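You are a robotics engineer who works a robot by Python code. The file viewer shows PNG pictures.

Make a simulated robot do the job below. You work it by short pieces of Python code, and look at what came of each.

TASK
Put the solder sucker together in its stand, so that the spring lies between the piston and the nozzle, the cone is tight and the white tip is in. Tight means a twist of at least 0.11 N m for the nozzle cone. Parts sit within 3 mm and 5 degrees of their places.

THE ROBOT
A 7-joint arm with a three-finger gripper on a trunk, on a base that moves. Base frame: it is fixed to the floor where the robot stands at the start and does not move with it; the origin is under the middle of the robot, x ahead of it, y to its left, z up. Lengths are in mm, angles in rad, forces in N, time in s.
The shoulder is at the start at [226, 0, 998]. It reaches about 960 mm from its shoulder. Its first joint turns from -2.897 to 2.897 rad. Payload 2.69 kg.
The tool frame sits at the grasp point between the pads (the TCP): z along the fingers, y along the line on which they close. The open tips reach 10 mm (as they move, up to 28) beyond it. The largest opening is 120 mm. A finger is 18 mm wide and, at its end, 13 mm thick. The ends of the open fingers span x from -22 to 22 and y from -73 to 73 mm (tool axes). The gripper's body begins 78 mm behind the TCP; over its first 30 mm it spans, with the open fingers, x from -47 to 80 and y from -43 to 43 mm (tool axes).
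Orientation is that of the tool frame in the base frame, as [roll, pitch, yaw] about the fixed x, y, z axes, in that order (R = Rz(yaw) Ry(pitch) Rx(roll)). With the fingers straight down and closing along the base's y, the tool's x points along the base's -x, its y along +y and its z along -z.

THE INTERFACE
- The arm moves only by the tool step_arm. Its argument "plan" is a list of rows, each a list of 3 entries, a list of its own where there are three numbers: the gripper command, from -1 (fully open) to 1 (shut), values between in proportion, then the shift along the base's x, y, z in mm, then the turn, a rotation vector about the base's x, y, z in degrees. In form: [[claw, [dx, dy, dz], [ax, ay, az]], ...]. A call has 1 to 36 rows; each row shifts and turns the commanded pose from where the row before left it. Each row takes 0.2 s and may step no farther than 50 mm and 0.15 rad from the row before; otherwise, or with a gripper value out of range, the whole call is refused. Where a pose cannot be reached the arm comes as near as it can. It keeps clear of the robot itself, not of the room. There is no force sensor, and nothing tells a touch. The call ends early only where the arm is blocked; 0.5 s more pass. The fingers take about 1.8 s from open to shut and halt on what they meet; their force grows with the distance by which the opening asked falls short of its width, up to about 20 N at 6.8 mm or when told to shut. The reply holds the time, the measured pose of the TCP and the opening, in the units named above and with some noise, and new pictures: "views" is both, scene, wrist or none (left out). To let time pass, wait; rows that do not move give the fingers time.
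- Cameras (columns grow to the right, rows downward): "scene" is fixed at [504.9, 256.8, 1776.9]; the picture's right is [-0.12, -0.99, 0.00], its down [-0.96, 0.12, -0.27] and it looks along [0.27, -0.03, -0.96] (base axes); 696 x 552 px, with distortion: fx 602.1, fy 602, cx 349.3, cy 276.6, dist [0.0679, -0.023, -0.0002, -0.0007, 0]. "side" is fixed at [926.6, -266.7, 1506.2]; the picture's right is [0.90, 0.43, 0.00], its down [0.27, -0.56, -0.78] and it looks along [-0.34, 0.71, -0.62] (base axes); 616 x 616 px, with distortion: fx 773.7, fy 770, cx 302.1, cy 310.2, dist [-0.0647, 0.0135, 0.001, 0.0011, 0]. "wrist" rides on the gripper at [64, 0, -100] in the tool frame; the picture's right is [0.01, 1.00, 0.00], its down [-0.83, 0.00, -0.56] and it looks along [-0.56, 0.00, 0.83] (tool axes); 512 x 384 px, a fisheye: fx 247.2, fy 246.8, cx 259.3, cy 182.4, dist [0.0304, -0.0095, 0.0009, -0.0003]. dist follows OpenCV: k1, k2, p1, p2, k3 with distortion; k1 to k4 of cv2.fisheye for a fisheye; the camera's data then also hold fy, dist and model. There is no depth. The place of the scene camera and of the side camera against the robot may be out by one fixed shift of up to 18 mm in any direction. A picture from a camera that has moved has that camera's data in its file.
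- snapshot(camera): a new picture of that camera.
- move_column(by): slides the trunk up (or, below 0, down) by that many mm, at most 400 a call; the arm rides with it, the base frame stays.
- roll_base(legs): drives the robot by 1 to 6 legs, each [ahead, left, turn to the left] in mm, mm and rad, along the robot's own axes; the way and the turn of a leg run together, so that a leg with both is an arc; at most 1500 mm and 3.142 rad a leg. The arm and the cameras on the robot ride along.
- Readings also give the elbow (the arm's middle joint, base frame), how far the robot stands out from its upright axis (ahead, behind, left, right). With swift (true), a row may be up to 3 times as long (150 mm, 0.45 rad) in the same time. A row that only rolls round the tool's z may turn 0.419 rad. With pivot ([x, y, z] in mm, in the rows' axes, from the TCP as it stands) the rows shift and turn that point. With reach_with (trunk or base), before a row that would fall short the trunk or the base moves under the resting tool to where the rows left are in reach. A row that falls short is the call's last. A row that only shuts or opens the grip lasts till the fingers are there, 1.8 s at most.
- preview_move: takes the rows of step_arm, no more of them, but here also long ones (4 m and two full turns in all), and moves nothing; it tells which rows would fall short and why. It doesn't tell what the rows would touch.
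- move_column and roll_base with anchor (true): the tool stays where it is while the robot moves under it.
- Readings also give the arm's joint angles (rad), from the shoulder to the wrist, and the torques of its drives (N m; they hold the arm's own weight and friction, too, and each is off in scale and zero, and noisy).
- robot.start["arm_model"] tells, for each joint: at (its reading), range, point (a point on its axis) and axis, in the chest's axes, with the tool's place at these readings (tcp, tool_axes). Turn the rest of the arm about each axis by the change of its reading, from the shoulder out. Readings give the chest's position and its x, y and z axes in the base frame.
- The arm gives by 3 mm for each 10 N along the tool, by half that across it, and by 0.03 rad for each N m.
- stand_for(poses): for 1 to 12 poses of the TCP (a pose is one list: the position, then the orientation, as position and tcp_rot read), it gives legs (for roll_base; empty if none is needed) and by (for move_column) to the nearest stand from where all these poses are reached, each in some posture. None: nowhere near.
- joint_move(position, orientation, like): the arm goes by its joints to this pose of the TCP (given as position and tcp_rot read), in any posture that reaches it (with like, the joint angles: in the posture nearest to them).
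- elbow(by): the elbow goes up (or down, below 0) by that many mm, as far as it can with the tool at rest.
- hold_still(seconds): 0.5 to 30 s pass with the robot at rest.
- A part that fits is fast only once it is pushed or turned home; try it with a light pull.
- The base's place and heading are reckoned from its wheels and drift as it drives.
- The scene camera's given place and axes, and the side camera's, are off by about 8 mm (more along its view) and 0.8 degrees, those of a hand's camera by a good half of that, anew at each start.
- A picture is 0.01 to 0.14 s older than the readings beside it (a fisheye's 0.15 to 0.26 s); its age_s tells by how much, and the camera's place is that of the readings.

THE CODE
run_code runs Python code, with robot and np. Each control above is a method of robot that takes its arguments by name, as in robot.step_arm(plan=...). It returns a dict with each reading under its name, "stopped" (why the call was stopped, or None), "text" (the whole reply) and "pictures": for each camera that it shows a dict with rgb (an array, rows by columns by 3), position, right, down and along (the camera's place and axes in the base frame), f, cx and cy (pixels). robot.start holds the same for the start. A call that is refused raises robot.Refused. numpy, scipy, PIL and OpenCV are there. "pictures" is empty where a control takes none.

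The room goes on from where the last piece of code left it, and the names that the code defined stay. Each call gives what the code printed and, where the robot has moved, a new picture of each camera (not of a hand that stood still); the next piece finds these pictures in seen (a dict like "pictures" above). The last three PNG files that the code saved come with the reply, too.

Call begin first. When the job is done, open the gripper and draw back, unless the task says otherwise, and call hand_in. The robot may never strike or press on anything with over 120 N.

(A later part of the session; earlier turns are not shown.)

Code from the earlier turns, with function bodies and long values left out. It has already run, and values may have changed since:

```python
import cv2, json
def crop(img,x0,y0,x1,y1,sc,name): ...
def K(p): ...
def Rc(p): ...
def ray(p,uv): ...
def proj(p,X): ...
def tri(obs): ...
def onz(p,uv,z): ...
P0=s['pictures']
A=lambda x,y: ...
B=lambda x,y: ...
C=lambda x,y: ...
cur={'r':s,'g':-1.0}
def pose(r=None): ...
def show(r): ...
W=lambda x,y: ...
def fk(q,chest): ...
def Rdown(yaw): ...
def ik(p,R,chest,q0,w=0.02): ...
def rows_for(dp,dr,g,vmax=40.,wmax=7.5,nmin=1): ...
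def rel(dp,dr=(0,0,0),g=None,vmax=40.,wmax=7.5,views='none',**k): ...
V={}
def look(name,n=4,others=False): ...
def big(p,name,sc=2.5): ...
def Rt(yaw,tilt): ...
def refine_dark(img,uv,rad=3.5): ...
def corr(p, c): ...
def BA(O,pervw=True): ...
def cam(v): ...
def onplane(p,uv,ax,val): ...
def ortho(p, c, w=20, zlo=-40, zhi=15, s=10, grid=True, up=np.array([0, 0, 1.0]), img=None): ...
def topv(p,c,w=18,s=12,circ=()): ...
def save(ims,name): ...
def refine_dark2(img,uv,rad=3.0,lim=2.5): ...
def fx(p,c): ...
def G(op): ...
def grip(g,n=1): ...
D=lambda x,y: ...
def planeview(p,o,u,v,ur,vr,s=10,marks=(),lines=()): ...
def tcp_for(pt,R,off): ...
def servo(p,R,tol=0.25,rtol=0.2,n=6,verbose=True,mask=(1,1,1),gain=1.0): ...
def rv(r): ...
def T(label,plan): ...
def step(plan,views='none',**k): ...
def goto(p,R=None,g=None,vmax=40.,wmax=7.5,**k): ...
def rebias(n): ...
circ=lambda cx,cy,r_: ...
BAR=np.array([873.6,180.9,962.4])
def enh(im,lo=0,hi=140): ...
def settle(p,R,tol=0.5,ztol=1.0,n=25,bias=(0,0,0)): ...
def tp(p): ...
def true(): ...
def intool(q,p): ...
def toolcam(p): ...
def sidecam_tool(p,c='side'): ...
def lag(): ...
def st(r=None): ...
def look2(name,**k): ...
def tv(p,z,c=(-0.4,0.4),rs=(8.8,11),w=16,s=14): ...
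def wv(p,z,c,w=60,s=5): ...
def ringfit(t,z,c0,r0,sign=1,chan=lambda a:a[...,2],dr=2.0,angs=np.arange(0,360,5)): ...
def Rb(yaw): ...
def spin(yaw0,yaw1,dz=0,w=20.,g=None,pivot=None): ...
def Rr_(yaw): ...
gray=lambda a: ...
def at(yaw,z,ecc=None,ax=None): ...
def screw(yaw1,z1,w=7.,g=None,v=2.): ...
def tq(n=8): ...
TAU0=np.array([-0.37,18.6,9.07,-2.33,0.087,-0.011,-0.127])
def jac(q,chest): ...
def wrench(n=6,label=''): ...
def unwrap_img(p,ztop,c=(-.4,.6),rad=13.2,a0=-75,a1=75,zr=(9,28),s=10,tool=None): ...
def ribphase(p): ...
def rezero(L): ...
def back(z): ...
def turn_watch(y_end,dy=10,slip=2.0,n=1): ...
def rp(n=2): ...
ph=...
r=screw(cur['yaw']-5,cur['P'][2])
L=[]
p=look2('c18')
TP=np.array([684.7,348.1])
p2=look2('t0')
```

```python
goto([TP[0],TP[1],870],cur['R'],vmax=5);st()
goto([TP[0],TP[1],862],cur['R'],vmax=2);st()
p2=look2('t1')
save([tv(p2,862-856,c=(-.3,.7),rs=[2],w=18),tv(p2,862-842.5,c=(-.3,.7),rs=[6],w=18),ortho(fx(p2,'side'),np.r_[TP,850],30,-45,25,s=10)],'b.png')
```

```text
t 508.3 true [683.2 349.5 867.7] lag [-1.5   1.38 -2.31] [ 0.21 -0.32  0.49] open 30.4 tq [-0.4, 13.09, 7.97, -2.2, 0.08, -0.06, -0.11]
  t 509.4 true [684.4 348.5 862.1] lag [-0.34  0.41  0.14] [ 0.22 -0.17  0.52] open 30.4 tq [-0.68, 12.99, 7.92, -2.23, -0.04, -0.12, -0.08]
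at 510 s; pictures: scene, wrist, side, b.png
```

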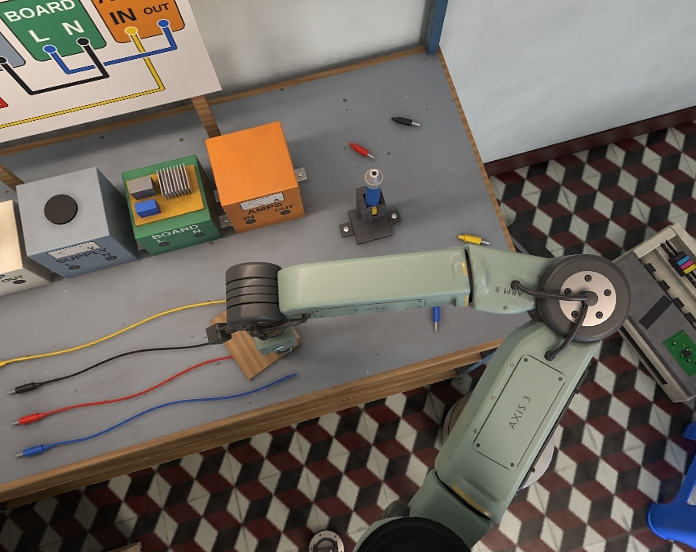

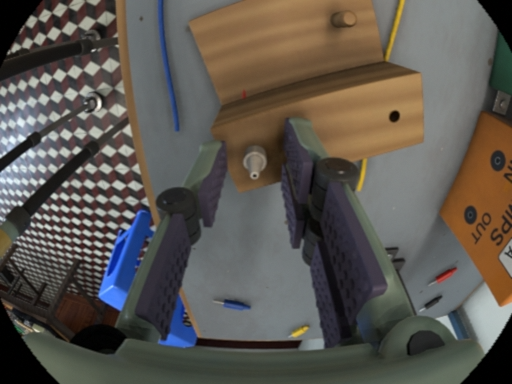

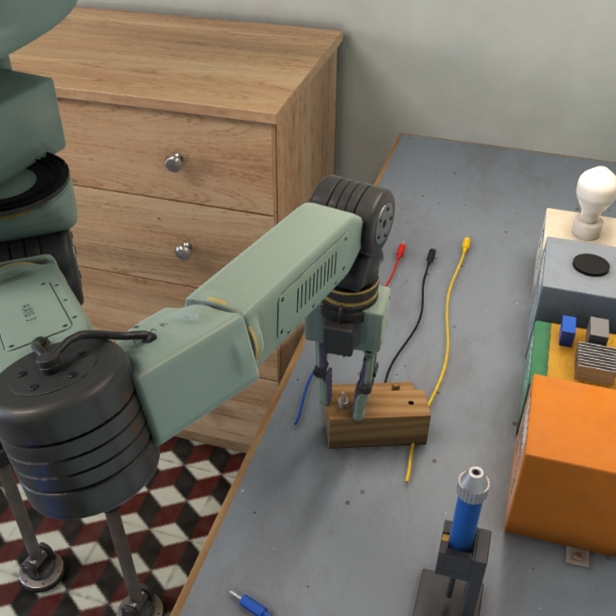

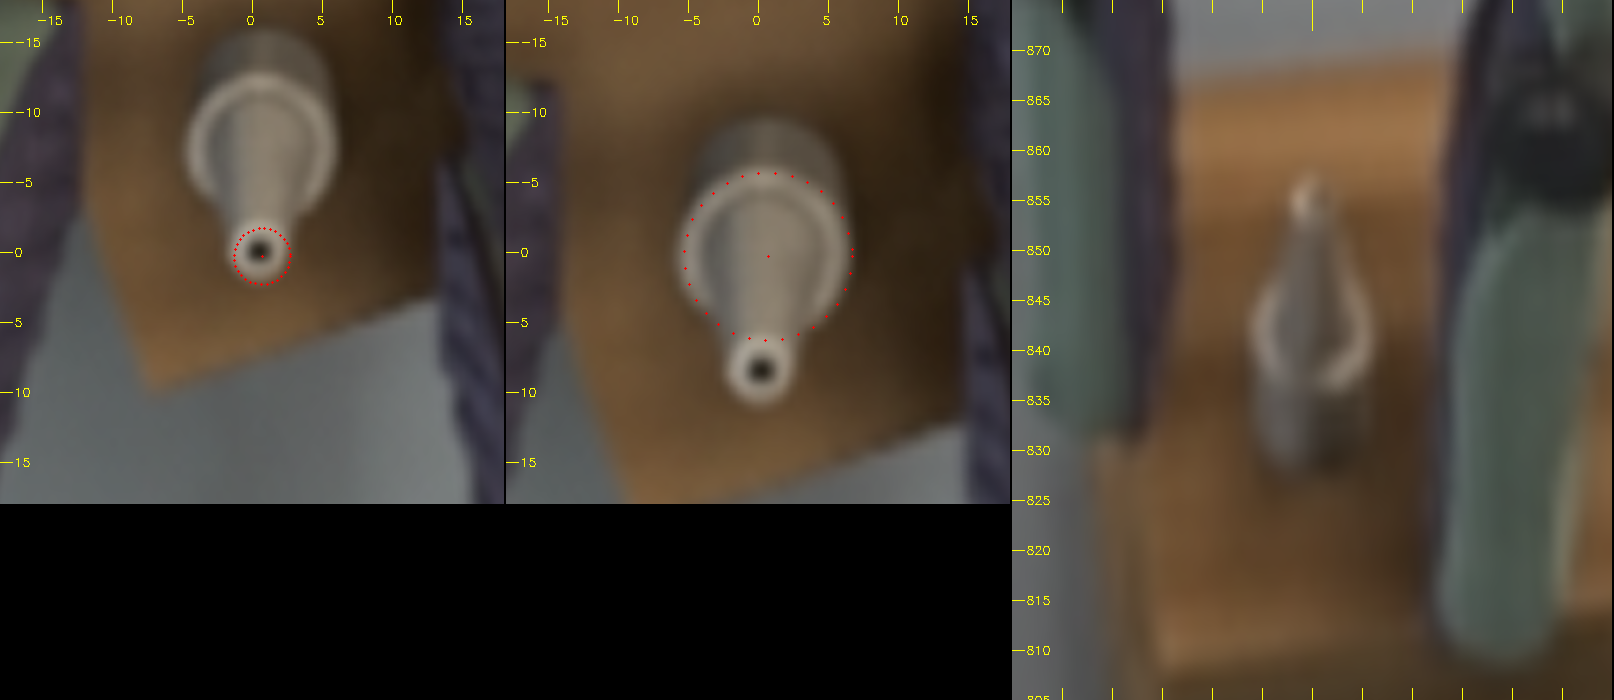

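```python
rel([0,0,-1.0]);grip(G(16),2);grip(G(4),3);st()
p=look2('t2')
rel([0,0,8],vmax=2);st()
rel([0,0,32],vmax=6);st()
p2=look2('t3')
save([tv(q,5,c=(-.3,.7),rs=[2],w=22,s=12) for q in(p,p2)],'a.png')
save([planeview(sidecam_tool(p2),[0,0,0],[0,1,0],[0,0,1],(-25,25),(-10,60),s=10),planeview(toolcam(p2),[-.3,0,0],[0,1,0],[0,0,1],(-20,20),(-10,60),s=10)],'b.png')
```

```text
t 512.2 true [683.7 349.5 860.6] lag [-1.02  1.38 -0.39] [ 0.09 -0.26  0.48] open 10.1 tq [-0.52, 13.46, 7.69, -2.45, 0.09, 0.01, -0.15]
  t 513.8 true [683.2 348.5 869.7] lag [-1.47  0.4   0.75] [ 0.17 -0.36  0.45] open 10.1 tq [-0.2, 13.45, 7.9, -2.74, 0.17, 0.05, -0.16]
  t 515.5 true [683.3 349.4 900.4] lag [-1.41  1.29 -0.57] [ 0.15 -0.23  0.54] open 10.1 tq [0.17, 13.29, 7.88, -2.98, 0.04, 0.01, -0.14]
at 516 s; pictures: scene, wrist, side, a.png, b.png
```

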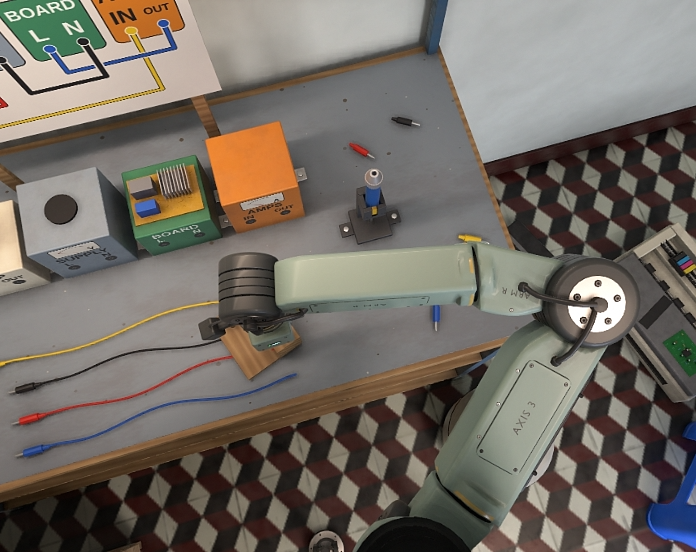

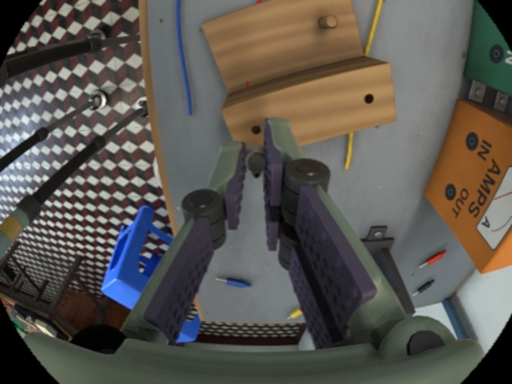

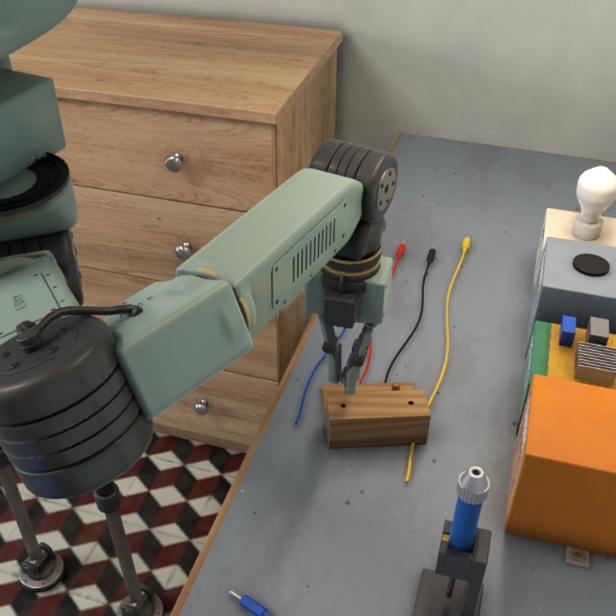

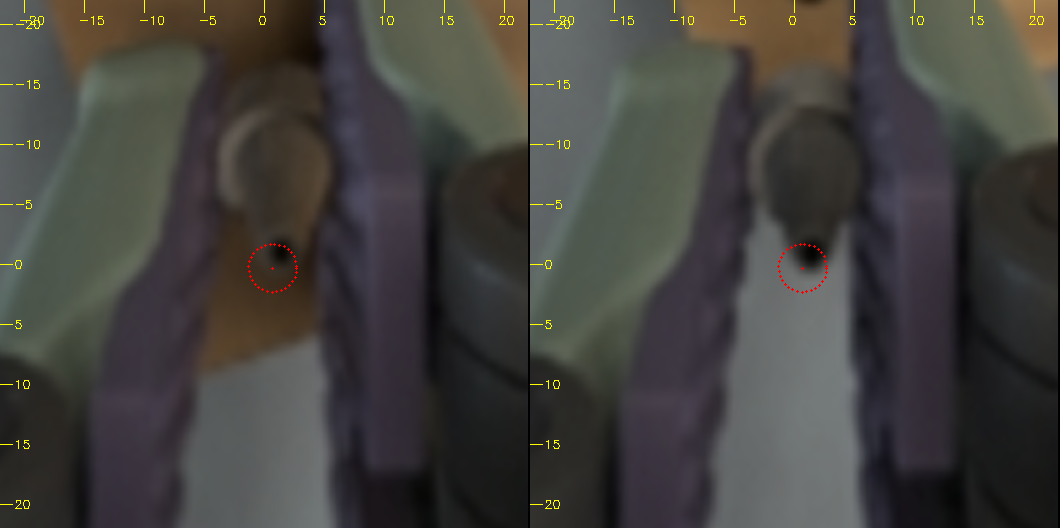

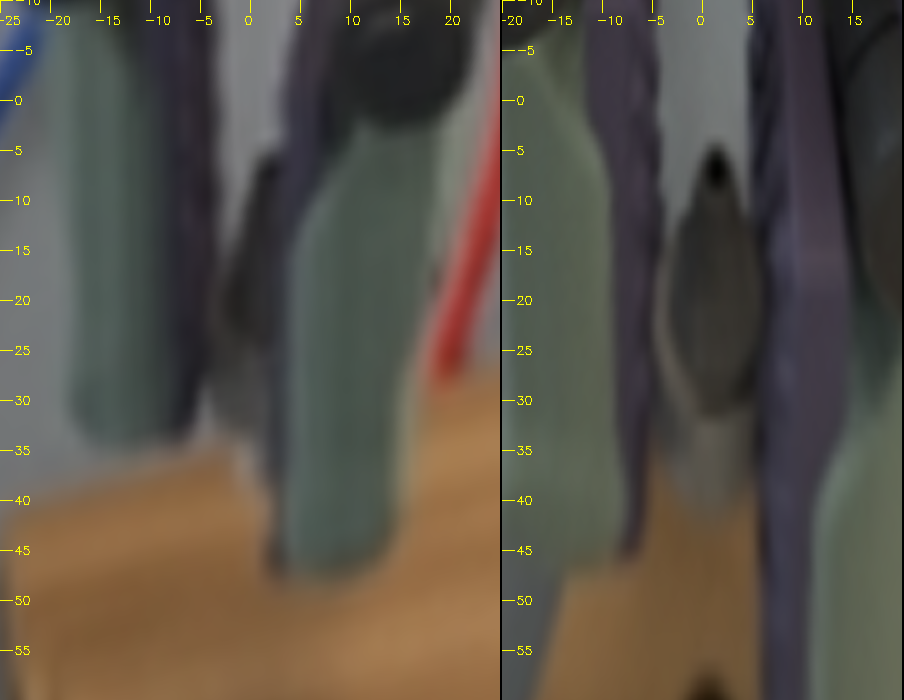

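```python
p=V['c18'];c,r_,e=ringfit(toolcam(p),1030-989.0,(0,0),3.4,chan=gray,dr=1.5);print('cone hole in tool at c18',c,r_,e,p['cmd'])
hole=p['cmd']+p['cmdR'].apply([c[0],c[1],0]);print(hole)
offT=np.array([-0.3,1.4,0])
goto([cur['P'][0],cur['P'][1],1050],cur['R'],vmax=20)
tg=hole-Rb(-83).apply(offT)
goto([tg[0],tg[1],1050],Rb(-83),vmax=20)
goto([tg[0],tg[1],1040],Rb(-83),vmax=4);st()
p2=look2('t4',n=6)
CT=np.array([872.4,181,989.])
save([enh(ortho(fx(p2,'side'),CT,22,-20,55,s=12),0,200),enh(planeview(toolcam(p2),[-.3,0,0],[0,1,0],[0,0,1],(-20,20),(0,75),s=12),0,200),ortho(fx(p2,'scene'),CT,20,-35,40,s=12)],'b.png')
```

```text
cone hole in tool at c18 [-0.8765272   0.47512964] 3.0410428390050286 0.10836337825329875 [ 872.7244445   181.02077756 1030.        ]
[ 873.34456079  180.24007066 1029.99920961]
  t 522.0 true [ 872.   181.  1040.6] lag [0.12 0.59 0.55] [ 0.19 -0.51  0.19] open 10.1 tq [-0.5, 17.87, 8.68, -2.58, 0.04, -0.05, -0.12]
at 523 s; pictures: scene, wrist, side, b.png
```

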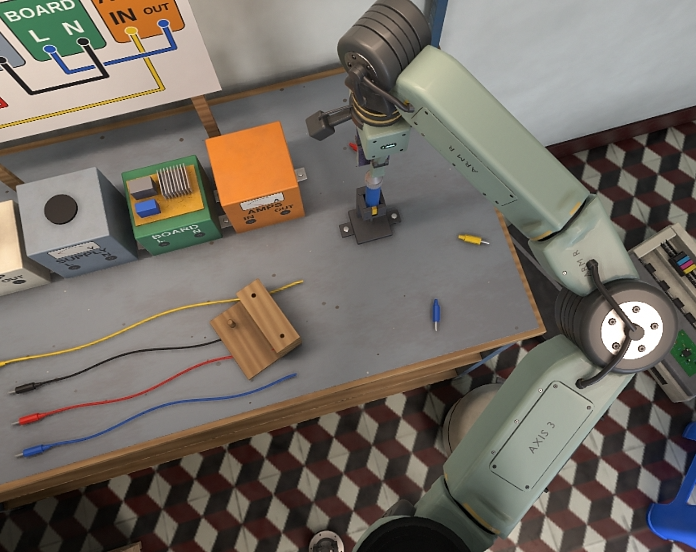

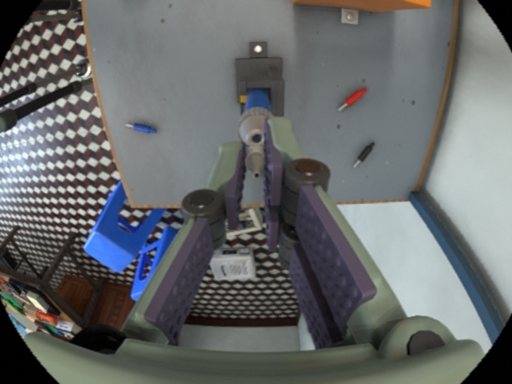

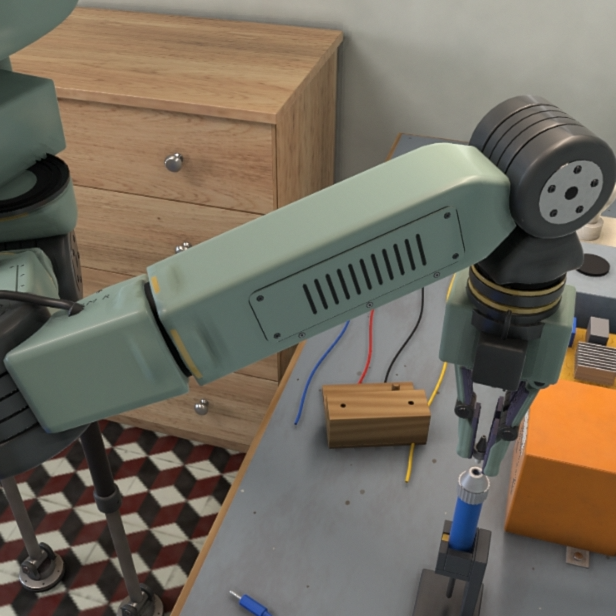

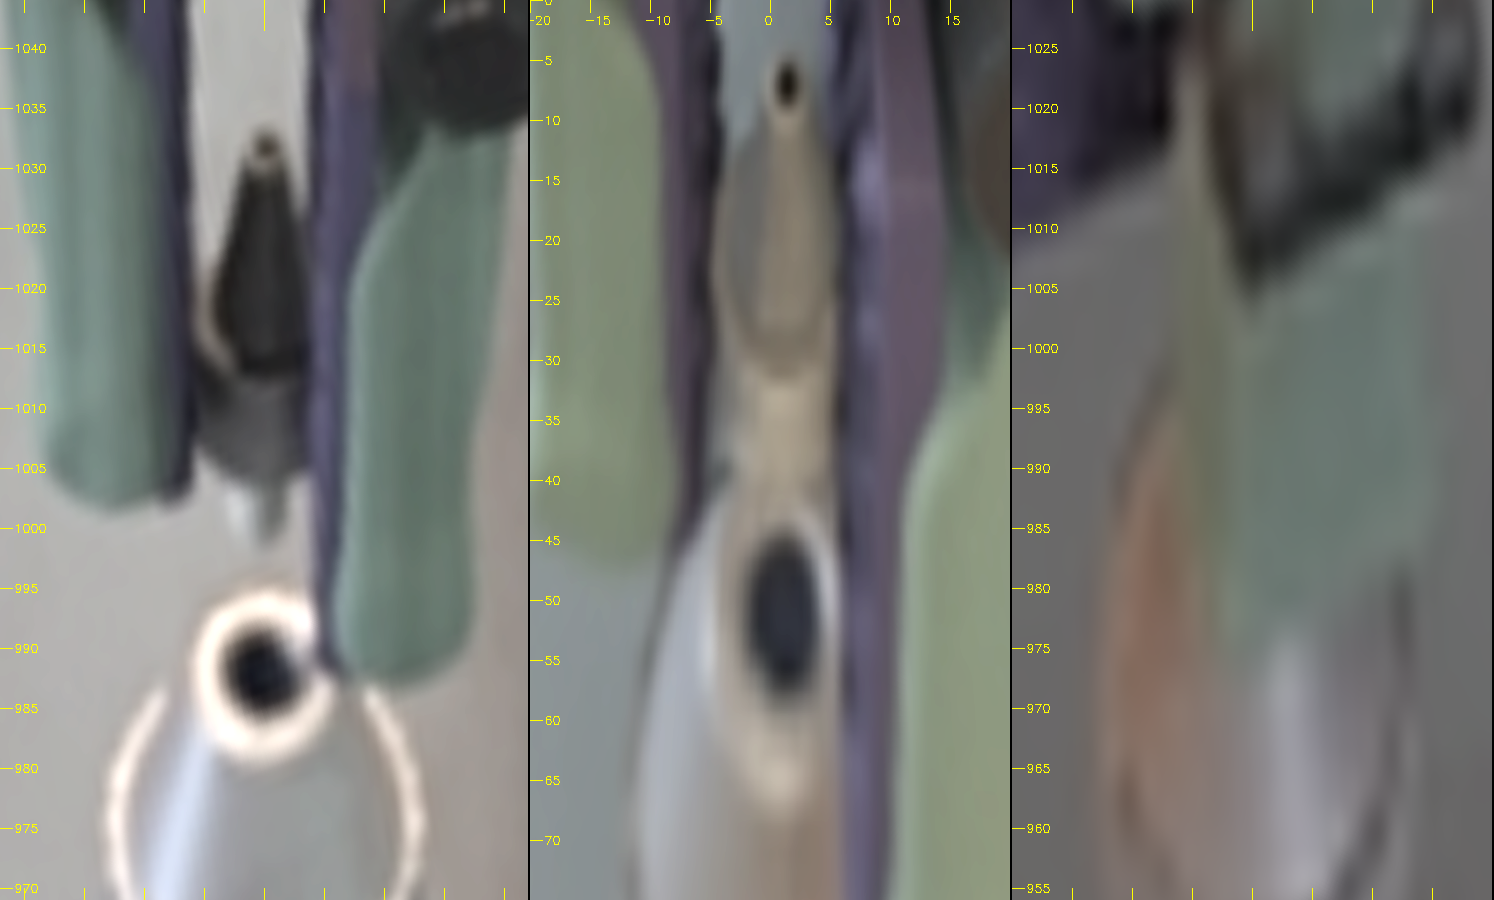

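```python
cur['yaw']=-83
rel([0.3,0.1,-8],vmax=2)
TAU1=TAU0.copy();TAU0=tq(10)[0];print(TAU0)
pa=look2('t5')
for i in range(5):
    rel([0,0,-2],vmax=1);F,_=wrench(4)
    if F[2]<-4: break
pb=look2('t6')
save([enh(ortho(fx(q,'side'),CT,22,-20,50,s=12),0,200) for q in(pa,pb)]+[enh(planeview(toolcam(pb),[-.3,0,0],[0,1,0],[0,0,1],(-20,20),(0,70),s=12),0,200)],'b.png')
```

```text
[-0.296 18.6    8.745 -2.474  0.086 -0.019 -0.127]
 yaw -83 cmd z 1030.0 true [ 871.6  180.6 1030. ] read z 1028.8 push F [-0.  -0.   0.7] t7 0.027 q7 -0.941 open 10.1
 yaw -83 cmd z 1028.0 true [ 870.9  180.7 1026. ] read z 1028.4 push F [ 0.  -0.   0.4] t7 0.025 q7 -0.941 open 10.1
 yaw -83 cmd z 1026.0 true [ 871.3  180.5 1026.3] read z 1025.8 push F [-0.3  0.  -0.5] t7 0.025 q7 -0.939 open 10.1
 yaw -83 cmd z 1024.0 true [ 870.9  179.9 1024.4] read z 1024.2 push F [-0.2  0.1 -2.5] t7 -0.008 q7 -0.939 open 10.1
 yaw -83 cmd z 1022.0 true [ 870.6  181.1 1023.2] read z 1023.7 push F [ 0.3  0.4 -4.3] t7 0.022 q7 -0.939 open 10.1
at 537 s; pictures: scene, wrist, side, b.png
```

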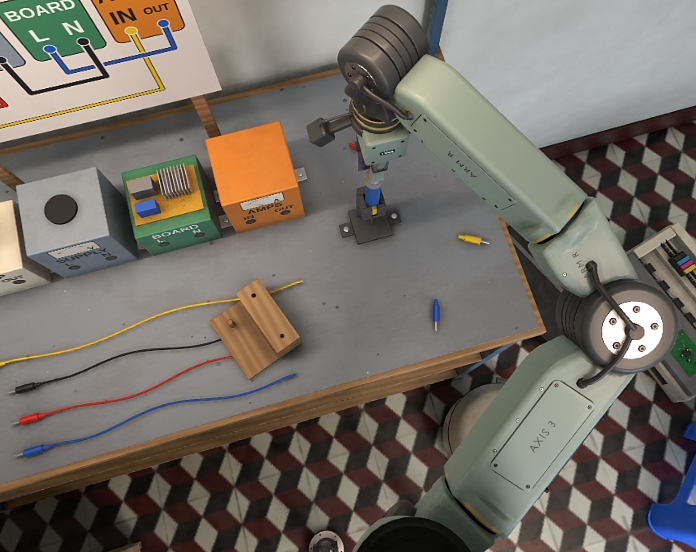

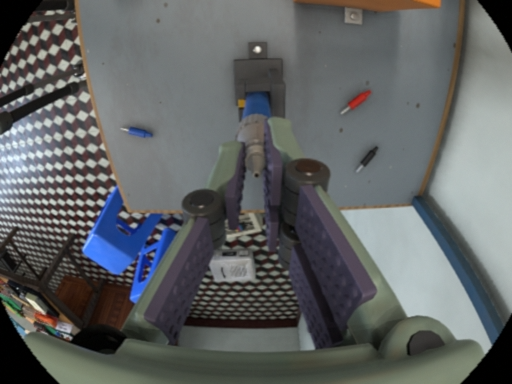

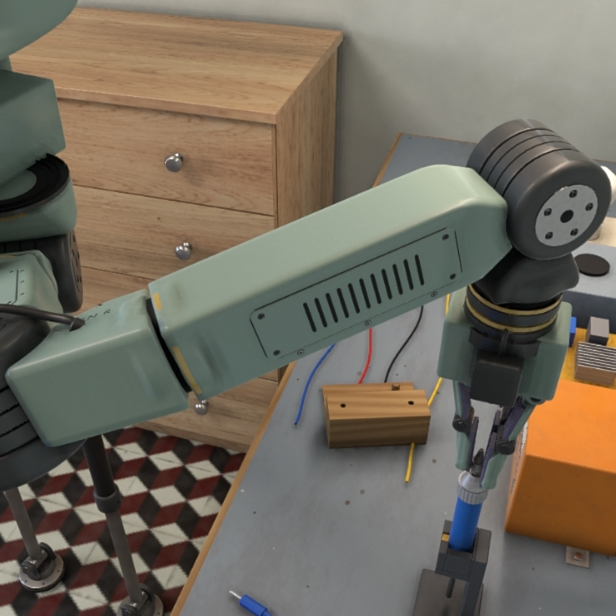

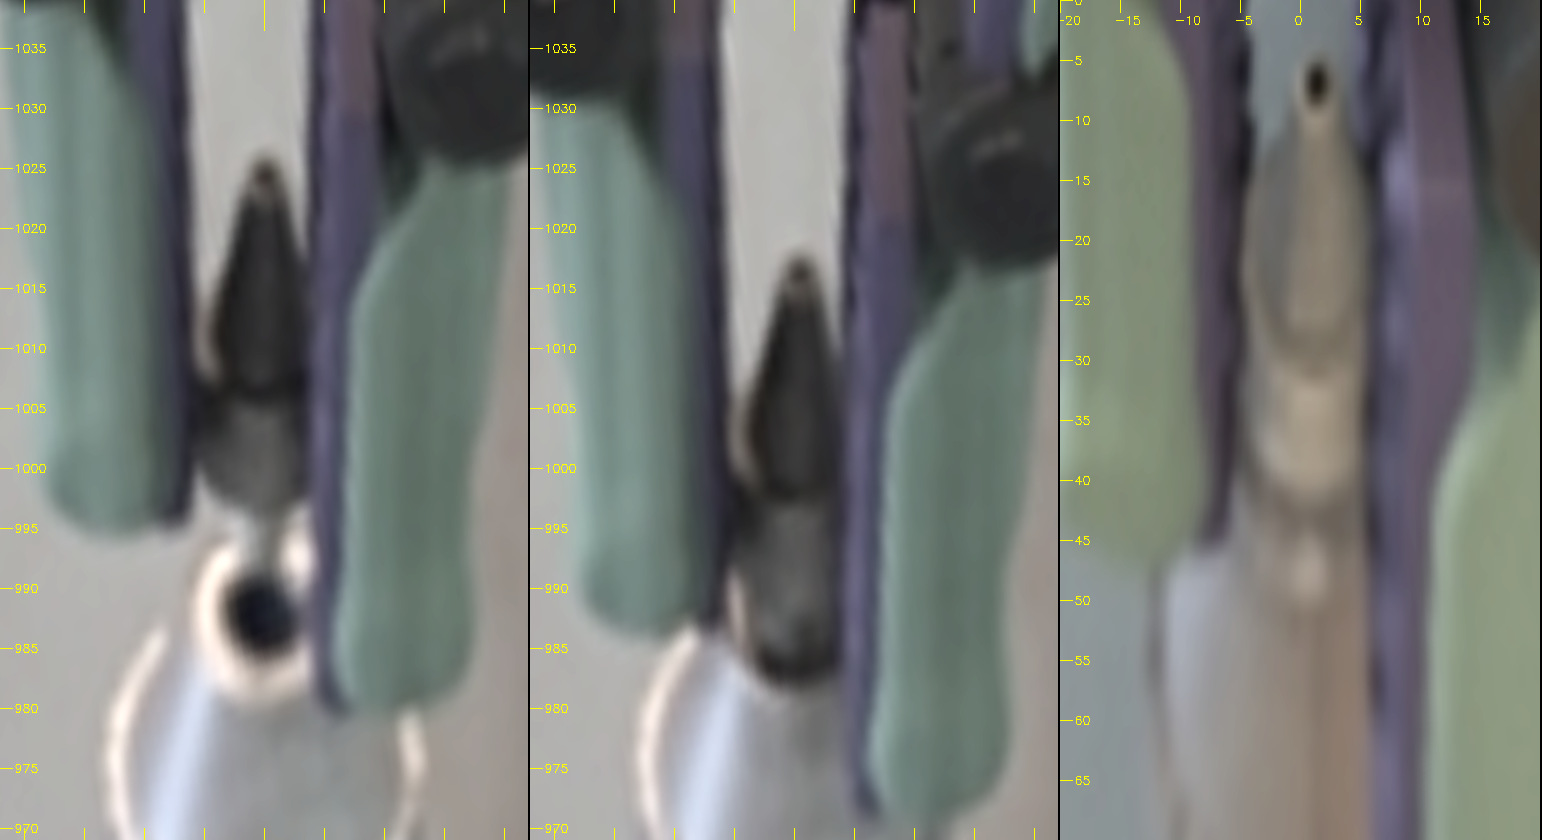

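```python
def tiptop(p):
    im=ortho(fx(p,'side'),CT,3,10,45,s=10,grid=False).astype(float).mean(-1)[:,25:42].min(1)
    i=np.argmax(im<0.6*np.median(im[:30]));return CT[2]+45-i/10
def tipin(p):
    im=planeview(toolcam(p),[-.3,0,0],[0,1,0],[0,0,1],(-3,6),(-8,12),s=10).astype(float).mean(-1)[30:,20:];im=cv2.GaussianBlur(im,(0,0),5);i=np.unravel_index(im[:,:50].argmin(),im[:,:50].shape);return round(-5+i[0]/10,1),round(-1+i[1]/10,1)
def snap(): 
    p=dict(robot.snapshot(camera='wrist')['pictures']['wrist']);p['side']=robot.snapshot(camera='side')['pictures']['side'];return p
print(tiptop(pa),tiptop(pb),tipin(pa),tipin(pb))
for i in range(8):
    rel([0,0,-1.5],vmax=0.75);F,_=wrench(3);q=snap();print('     tip top',tiptop(q),'in grip',tipin(q))
    if F[2]<-13: break
pb=look2('t7')
save([enh(ortho(fx(q,'side'),CT,22,-20,50,s=12),0,200) for q in(V['t6'],pb)]+[enh(planeview(toolcam(pb),[-.3,0,0],[0,1,0],[0,0,1],(-20,20),(-5,65),s=12),0,200)],'b.png')
```

```text
1025.5 1017.3 (np.float64(6.9), np.float64(1.5)) (np.float64(6.9), np.float64(1.5))
 yaw -83 cmd z 1020.5 true [ 871.8  180.8 1021.6] read z 1022.9 push F [-0.5  0.4 -6.2] t7 0.024 q7 -0.937 open 10.1
     tip top 1016.5 in grip (np.float64(6.9), np.float64(1.5))
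 yaw -83 cmd z 1019.0 true [ 870.3  180.5 1021.6] read z 1021.9 push F [-0.6  0.3 -7.4] t7 -0.01 q7 -0.935 open 10.1
     tip top 1015.9 in grip (np.float64(6.9), np.float64(1.5))
 yaw -83 cmd z 1017.5 true [ 869.8  180.  1018.6] read z 1019.1 push F [-0.8  0.2 -5.7] t7 -0.013 q7 -0.934 open 10.1
     tip top 1013.7 in grip (np.float64(6.9), np.float64(1.5))
 yaw -83 cmd z 1016.0 true [ 870.7  182.7 1018.5] read z 1017.4 push F [-0.7  0.9 -6.7] t7 0.03 q7 -0.93 open 10.1
     tip top 1013.1 in grip (np.float64(6.9), np.float64(1.5))
 yaw -83 cmd z 1014.5 true [ 872.6  182.  1018.4] read z 1018.7 push F [-0.6  0.6 -9.6] t7 0.01 q7 -0.934 open 10.1
     tip top 1012.4 in grip (np.float64(6.9), np.float64(1.3))
 yaw -83 cmd z 1013.0 true [ 872.4  181.7 1018.3] read z 1018.6 push F [ -0.6   0.7 -11.4] t7 0.03 q7 -0.932 open 10.1
     tip top 1012.2 in grip (np.float64(6.7), np.float64(1.3))
 yaw -83 cmd z 1011.5 true [ 870.1  181.6 1018.1] read z 1016.6 push F [ -0.7   0.7 -13.6] t7 0.007 q7 -0.932 open 10.1
     tip top 1011.9 in grip (np.float64(6.2), np.float64(1.3))
at 549 s; pictures: scene, wrist, side, b.png
```

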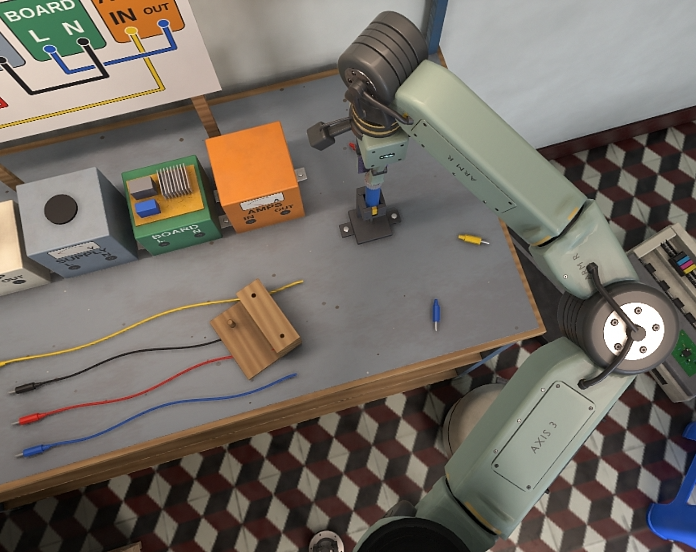

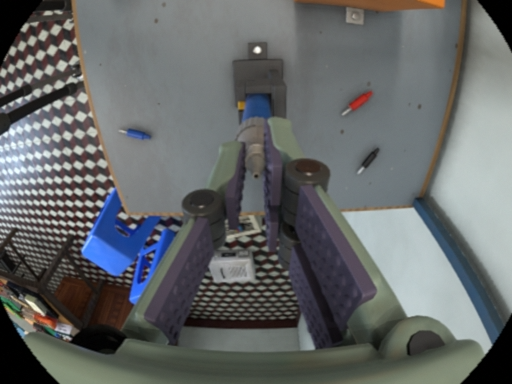

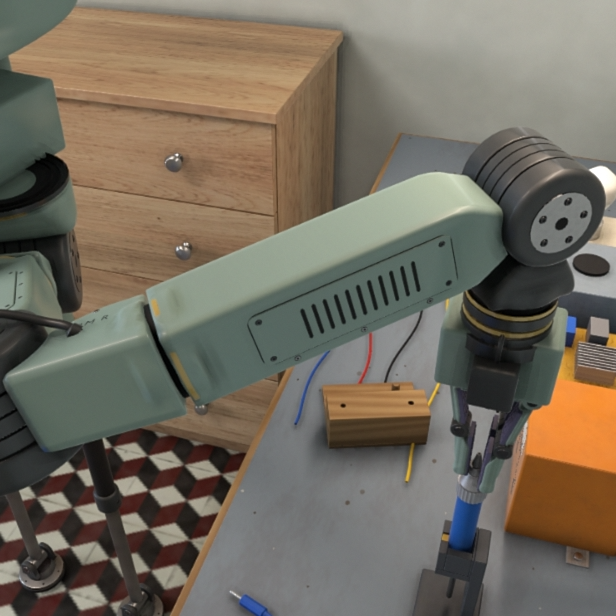

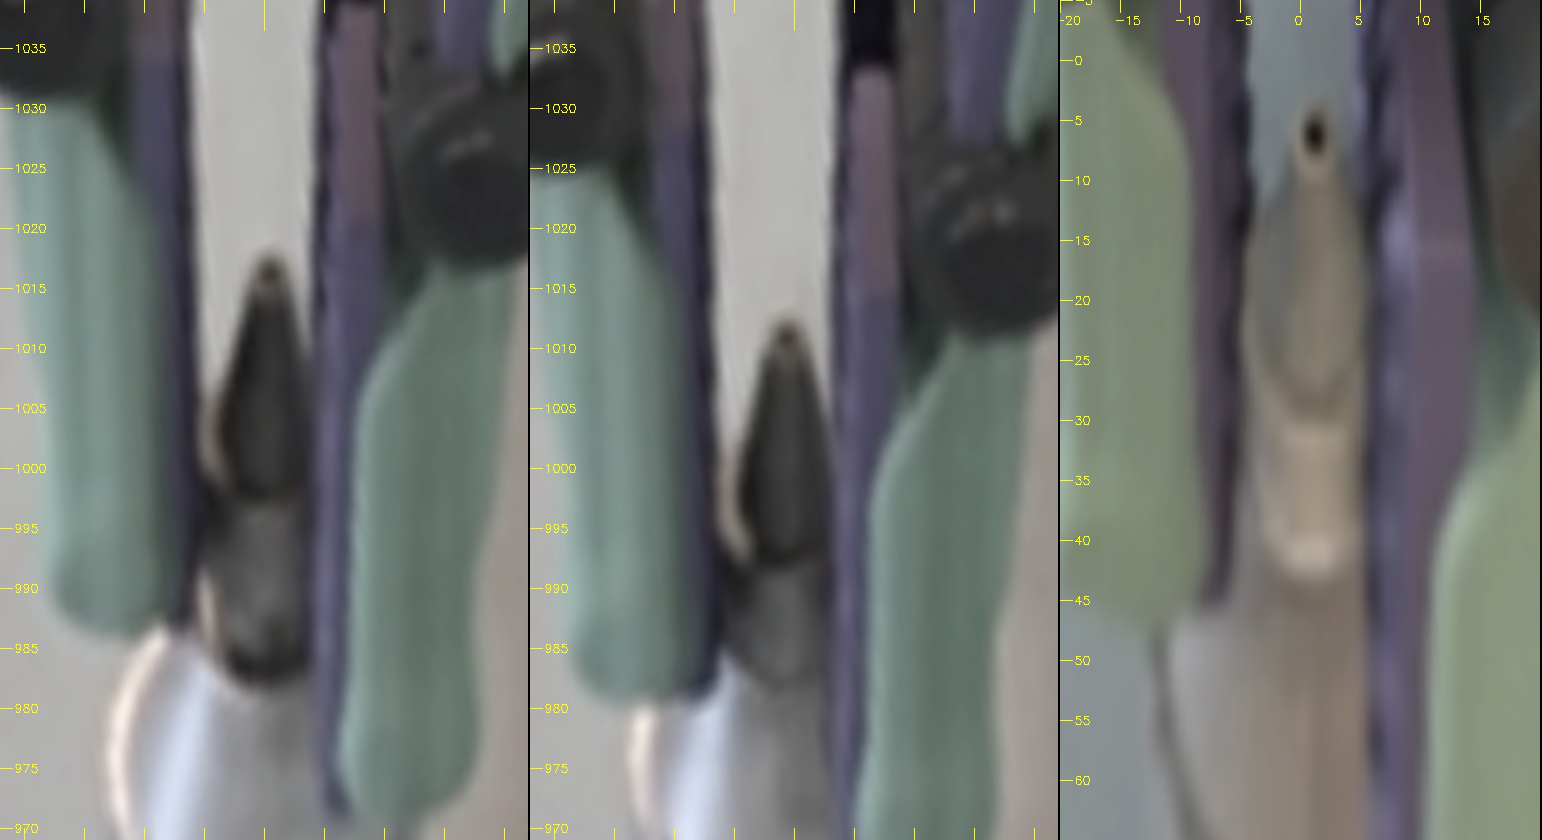

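```python
rel([0,0,5],vmax=1.5);wrench(3);pa=look2('t8')
for i in range(3):
    rel([0,0,1.5],vmax=0.75);F,_=wrench(3);q=snap();print('     tip top',tiptop(q),'in grip',tipin(q))
    if F[2]>3 or tiptop(q)>1015.3: break
pb=look2('t9')
save([enh(ortho(fx(q,'side'),CT,22,-200,40,s=4.2),0,200) for q in(pa,pb)]+[enh(ortho(fx(q,'side'),CT,22,-30,40,s=12),0,200) for q in(pa,pb)],'b.png')
```

```text
yaw -83 cmd z 1016.5 true [ 870.   180.4 1016.7] read z 1016.9 push F [-0.4  0.  -5.5] t7 -0.006 q7 -0.934 open 10.1
 yaw -83 cmd z 1018.0 true [ 870.2  180.3 1016.8] read z 1017.0 push F [-0.2 -0.3 -1.8] t7 -0.02 q7 -0.935 open 10.1
     tip top 1011.5 in grip (np.float64(6.2), np.float64(1.2))
 yaw -83 cmd z 1019.5 true [ 873.4  181.3 1017.9] read z 1019.4 push F [ 0.1 -0.2  1.2] t7 0.007 q7 -0.937 open 10.1
     tip top 1012.6 in grip (np.float64(6.2), np.float64(1.2))
 yaw -83 cmd z 1021.0 true [ 871.3  180.4 1018.8] read z 1020.3 push F [-0.  -0.1  0.9] t7 -0.023 q7 -0.935 open 10.1
     tip top 1014.1 in grip (np.float64(6.2), np.float64(1.2))
at 556 s; pictures: scene, wrist, side, b.png
```

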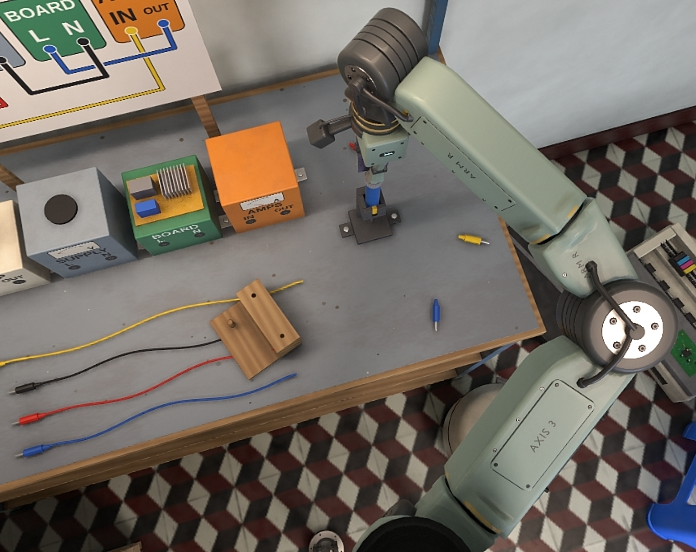

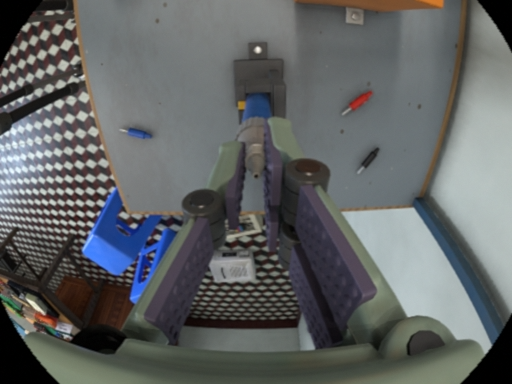

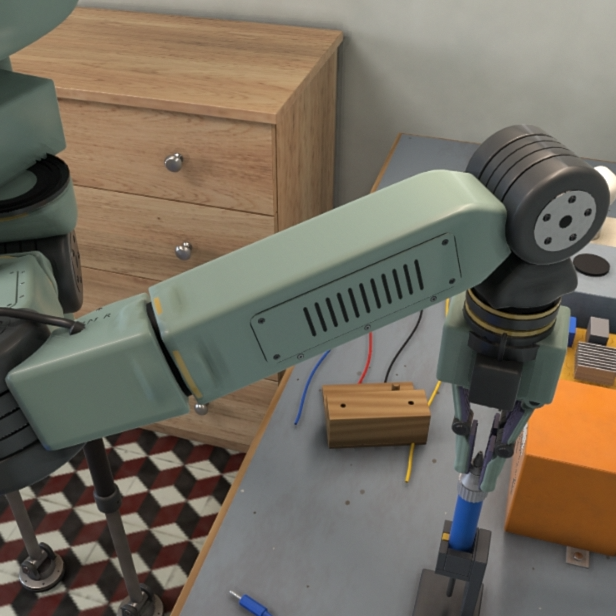

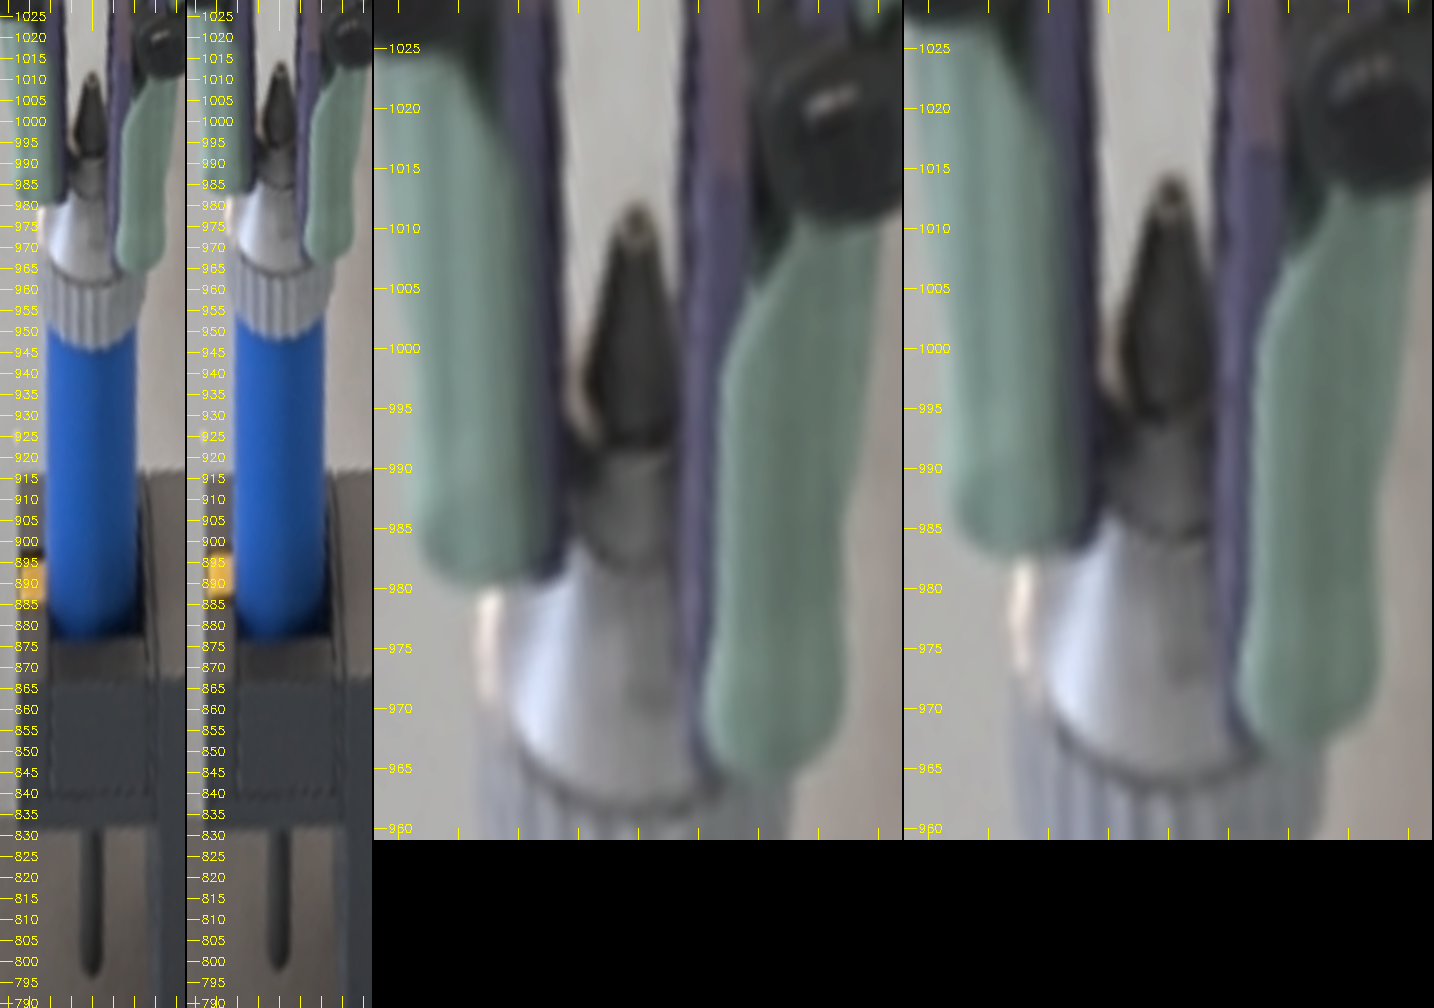

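```python
rel([0.8,0,-3],vmax=1);wrench(3)
rel([0,0,-3],vmax=1);wrench(3)
rel([0,0,3],vmax=1);wrench(3)
grip(G(36),3)
rel([0,0,40],vmax=8);pa=look2('f0')
grip(-1)
goto([800,181,1060],Rb(0),vmax=20)
goto([810,181,1010],Rt(0,30),vmax=10);show(cur['r'])
pb=look2('f1')
save([ortho(fx(pa,'side'),CT,25,-200,35,s=4.2),ortho(fx(pa,'side'),CT,22,-50,32,s=12),ortho(cam(pb),CT,22,-50,32,s=12),ortho(cam(pb),CT,30,-210,35,s=4)],'b.png')
```

```text
yaw -83 cmd z 1018.0 true [ 871.9  181.1 1016.6] read z 1017.8 push F [-0.2  0.1 -2. ] t7 -0.01 q7 -0.935 open 10.1
 yaw -83 cmd z 1015.0 true [ 871.9  180.8 1016.5] read z 1017.5 push F [-0.2  0.5 -7.9] t7 -0.013 q7 -0.935 open 10.1
 yaw -83 cmd z 1018.0 true [ 873.8  180.8 1016.3] read z 1018.4 push F [ 0.3 -0.  -2.6] t7 0.014 q7 -0.937 open 10.1
t 571.2 pos [808.4, 180.5, 1009.0] rot [3.14, 0.525, -3.131] open 119.8 stopped None
  q [1.269, 1.77, -1.087, 2.238, -1.559, 1.541, -2.119] tq [-0.77, 13.18, 7.95, -3.32, -0.71, -0.52, -0.02] elbow [499.8, -111.3, 1112.2]
at 572 s; pictures: scene, wrist, side, b.png
```

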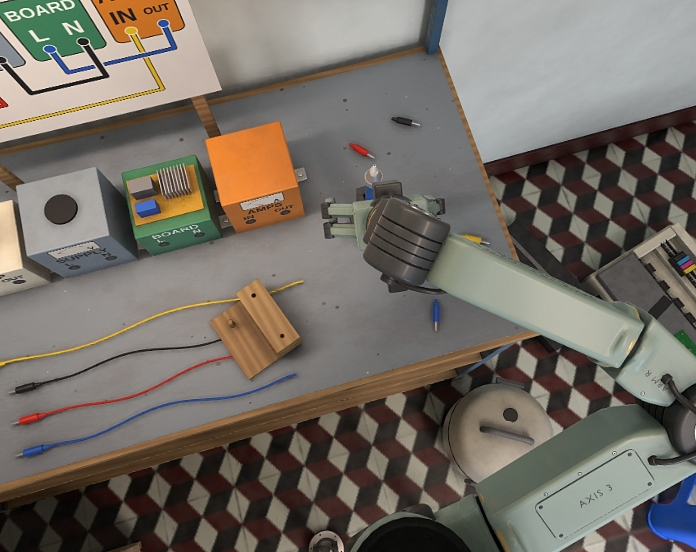

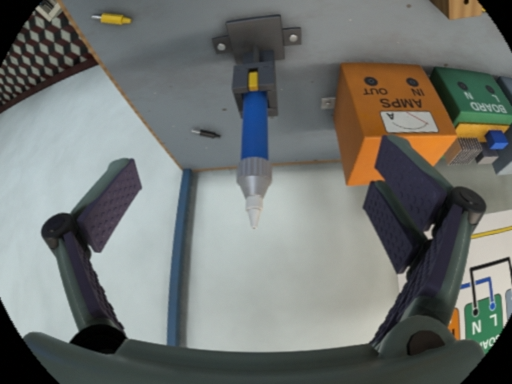

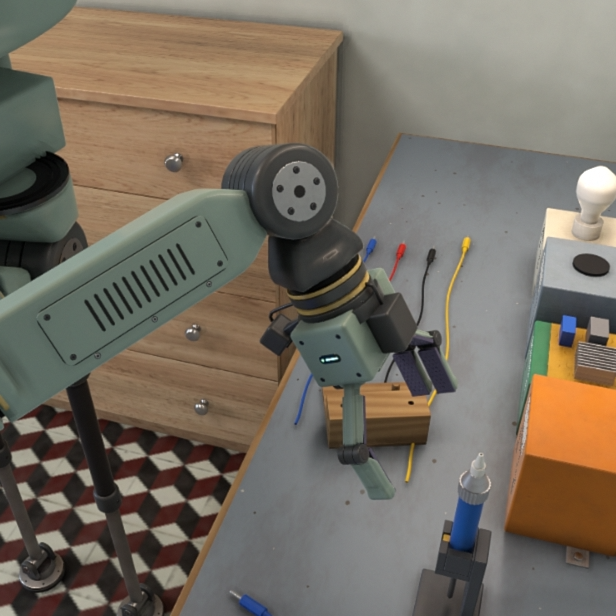

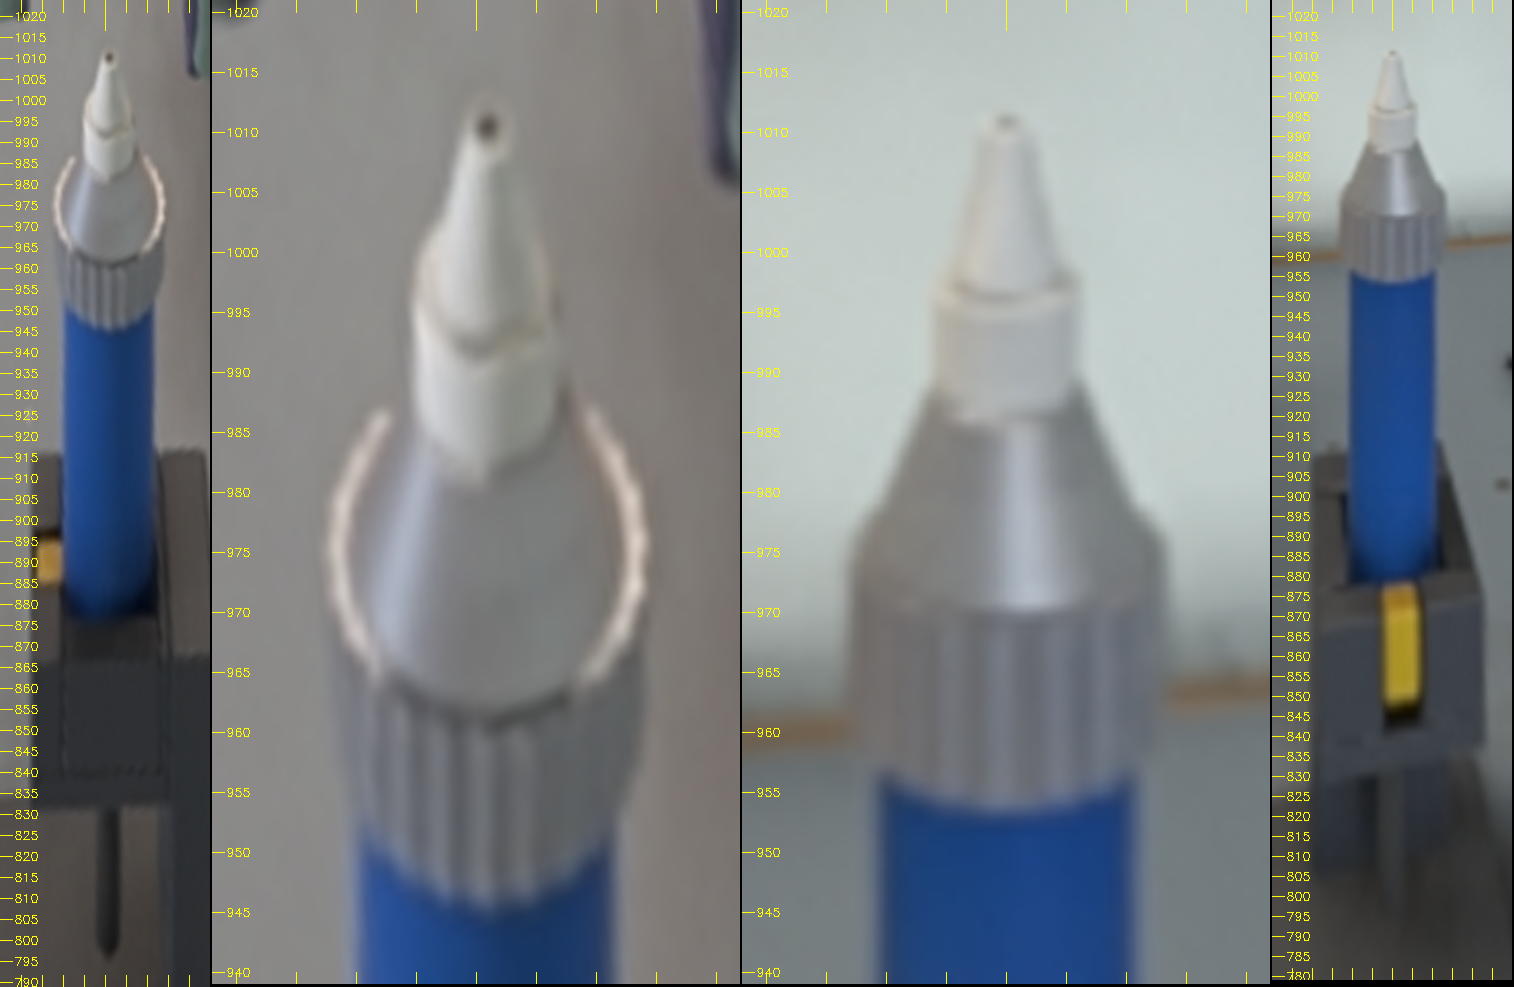

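```python
goto([740,230,1090],Rb(0),vmax=20)
goto([600,480,1130],Rdown(0),vmax=30);show(cur['r'])
cur['r']=robot.hold_still(seconds=2)
pf=look2('f2')
save([np.hstack([P0['side']['rgb'][200:,250:],pf['side']['rgb'][200:,250:]]).repeat(2,0).repeat(2,1)],'a.png')
save([ortho(fx(q,'side'),CT,25,-200,35,s=4) for q in(V['f0'],pf)],'b.png')
```

```text
t 576.0 pos [597.9, 481.4, 1129.3] rot [3.14, -0.003, -3.134] open 119.8 stopped None
  q [0.307, 2.115, -0.983, 1.838, -0.846, 1.897, -1.319] tq [-0.07, 11.88, 7.43, -5.09, 0.08, -0.2, -0.22] elbow [657.5, 149.8, 1222.6]
at 578 s; pictures: scene, wrist, side, a.png, b.png
```

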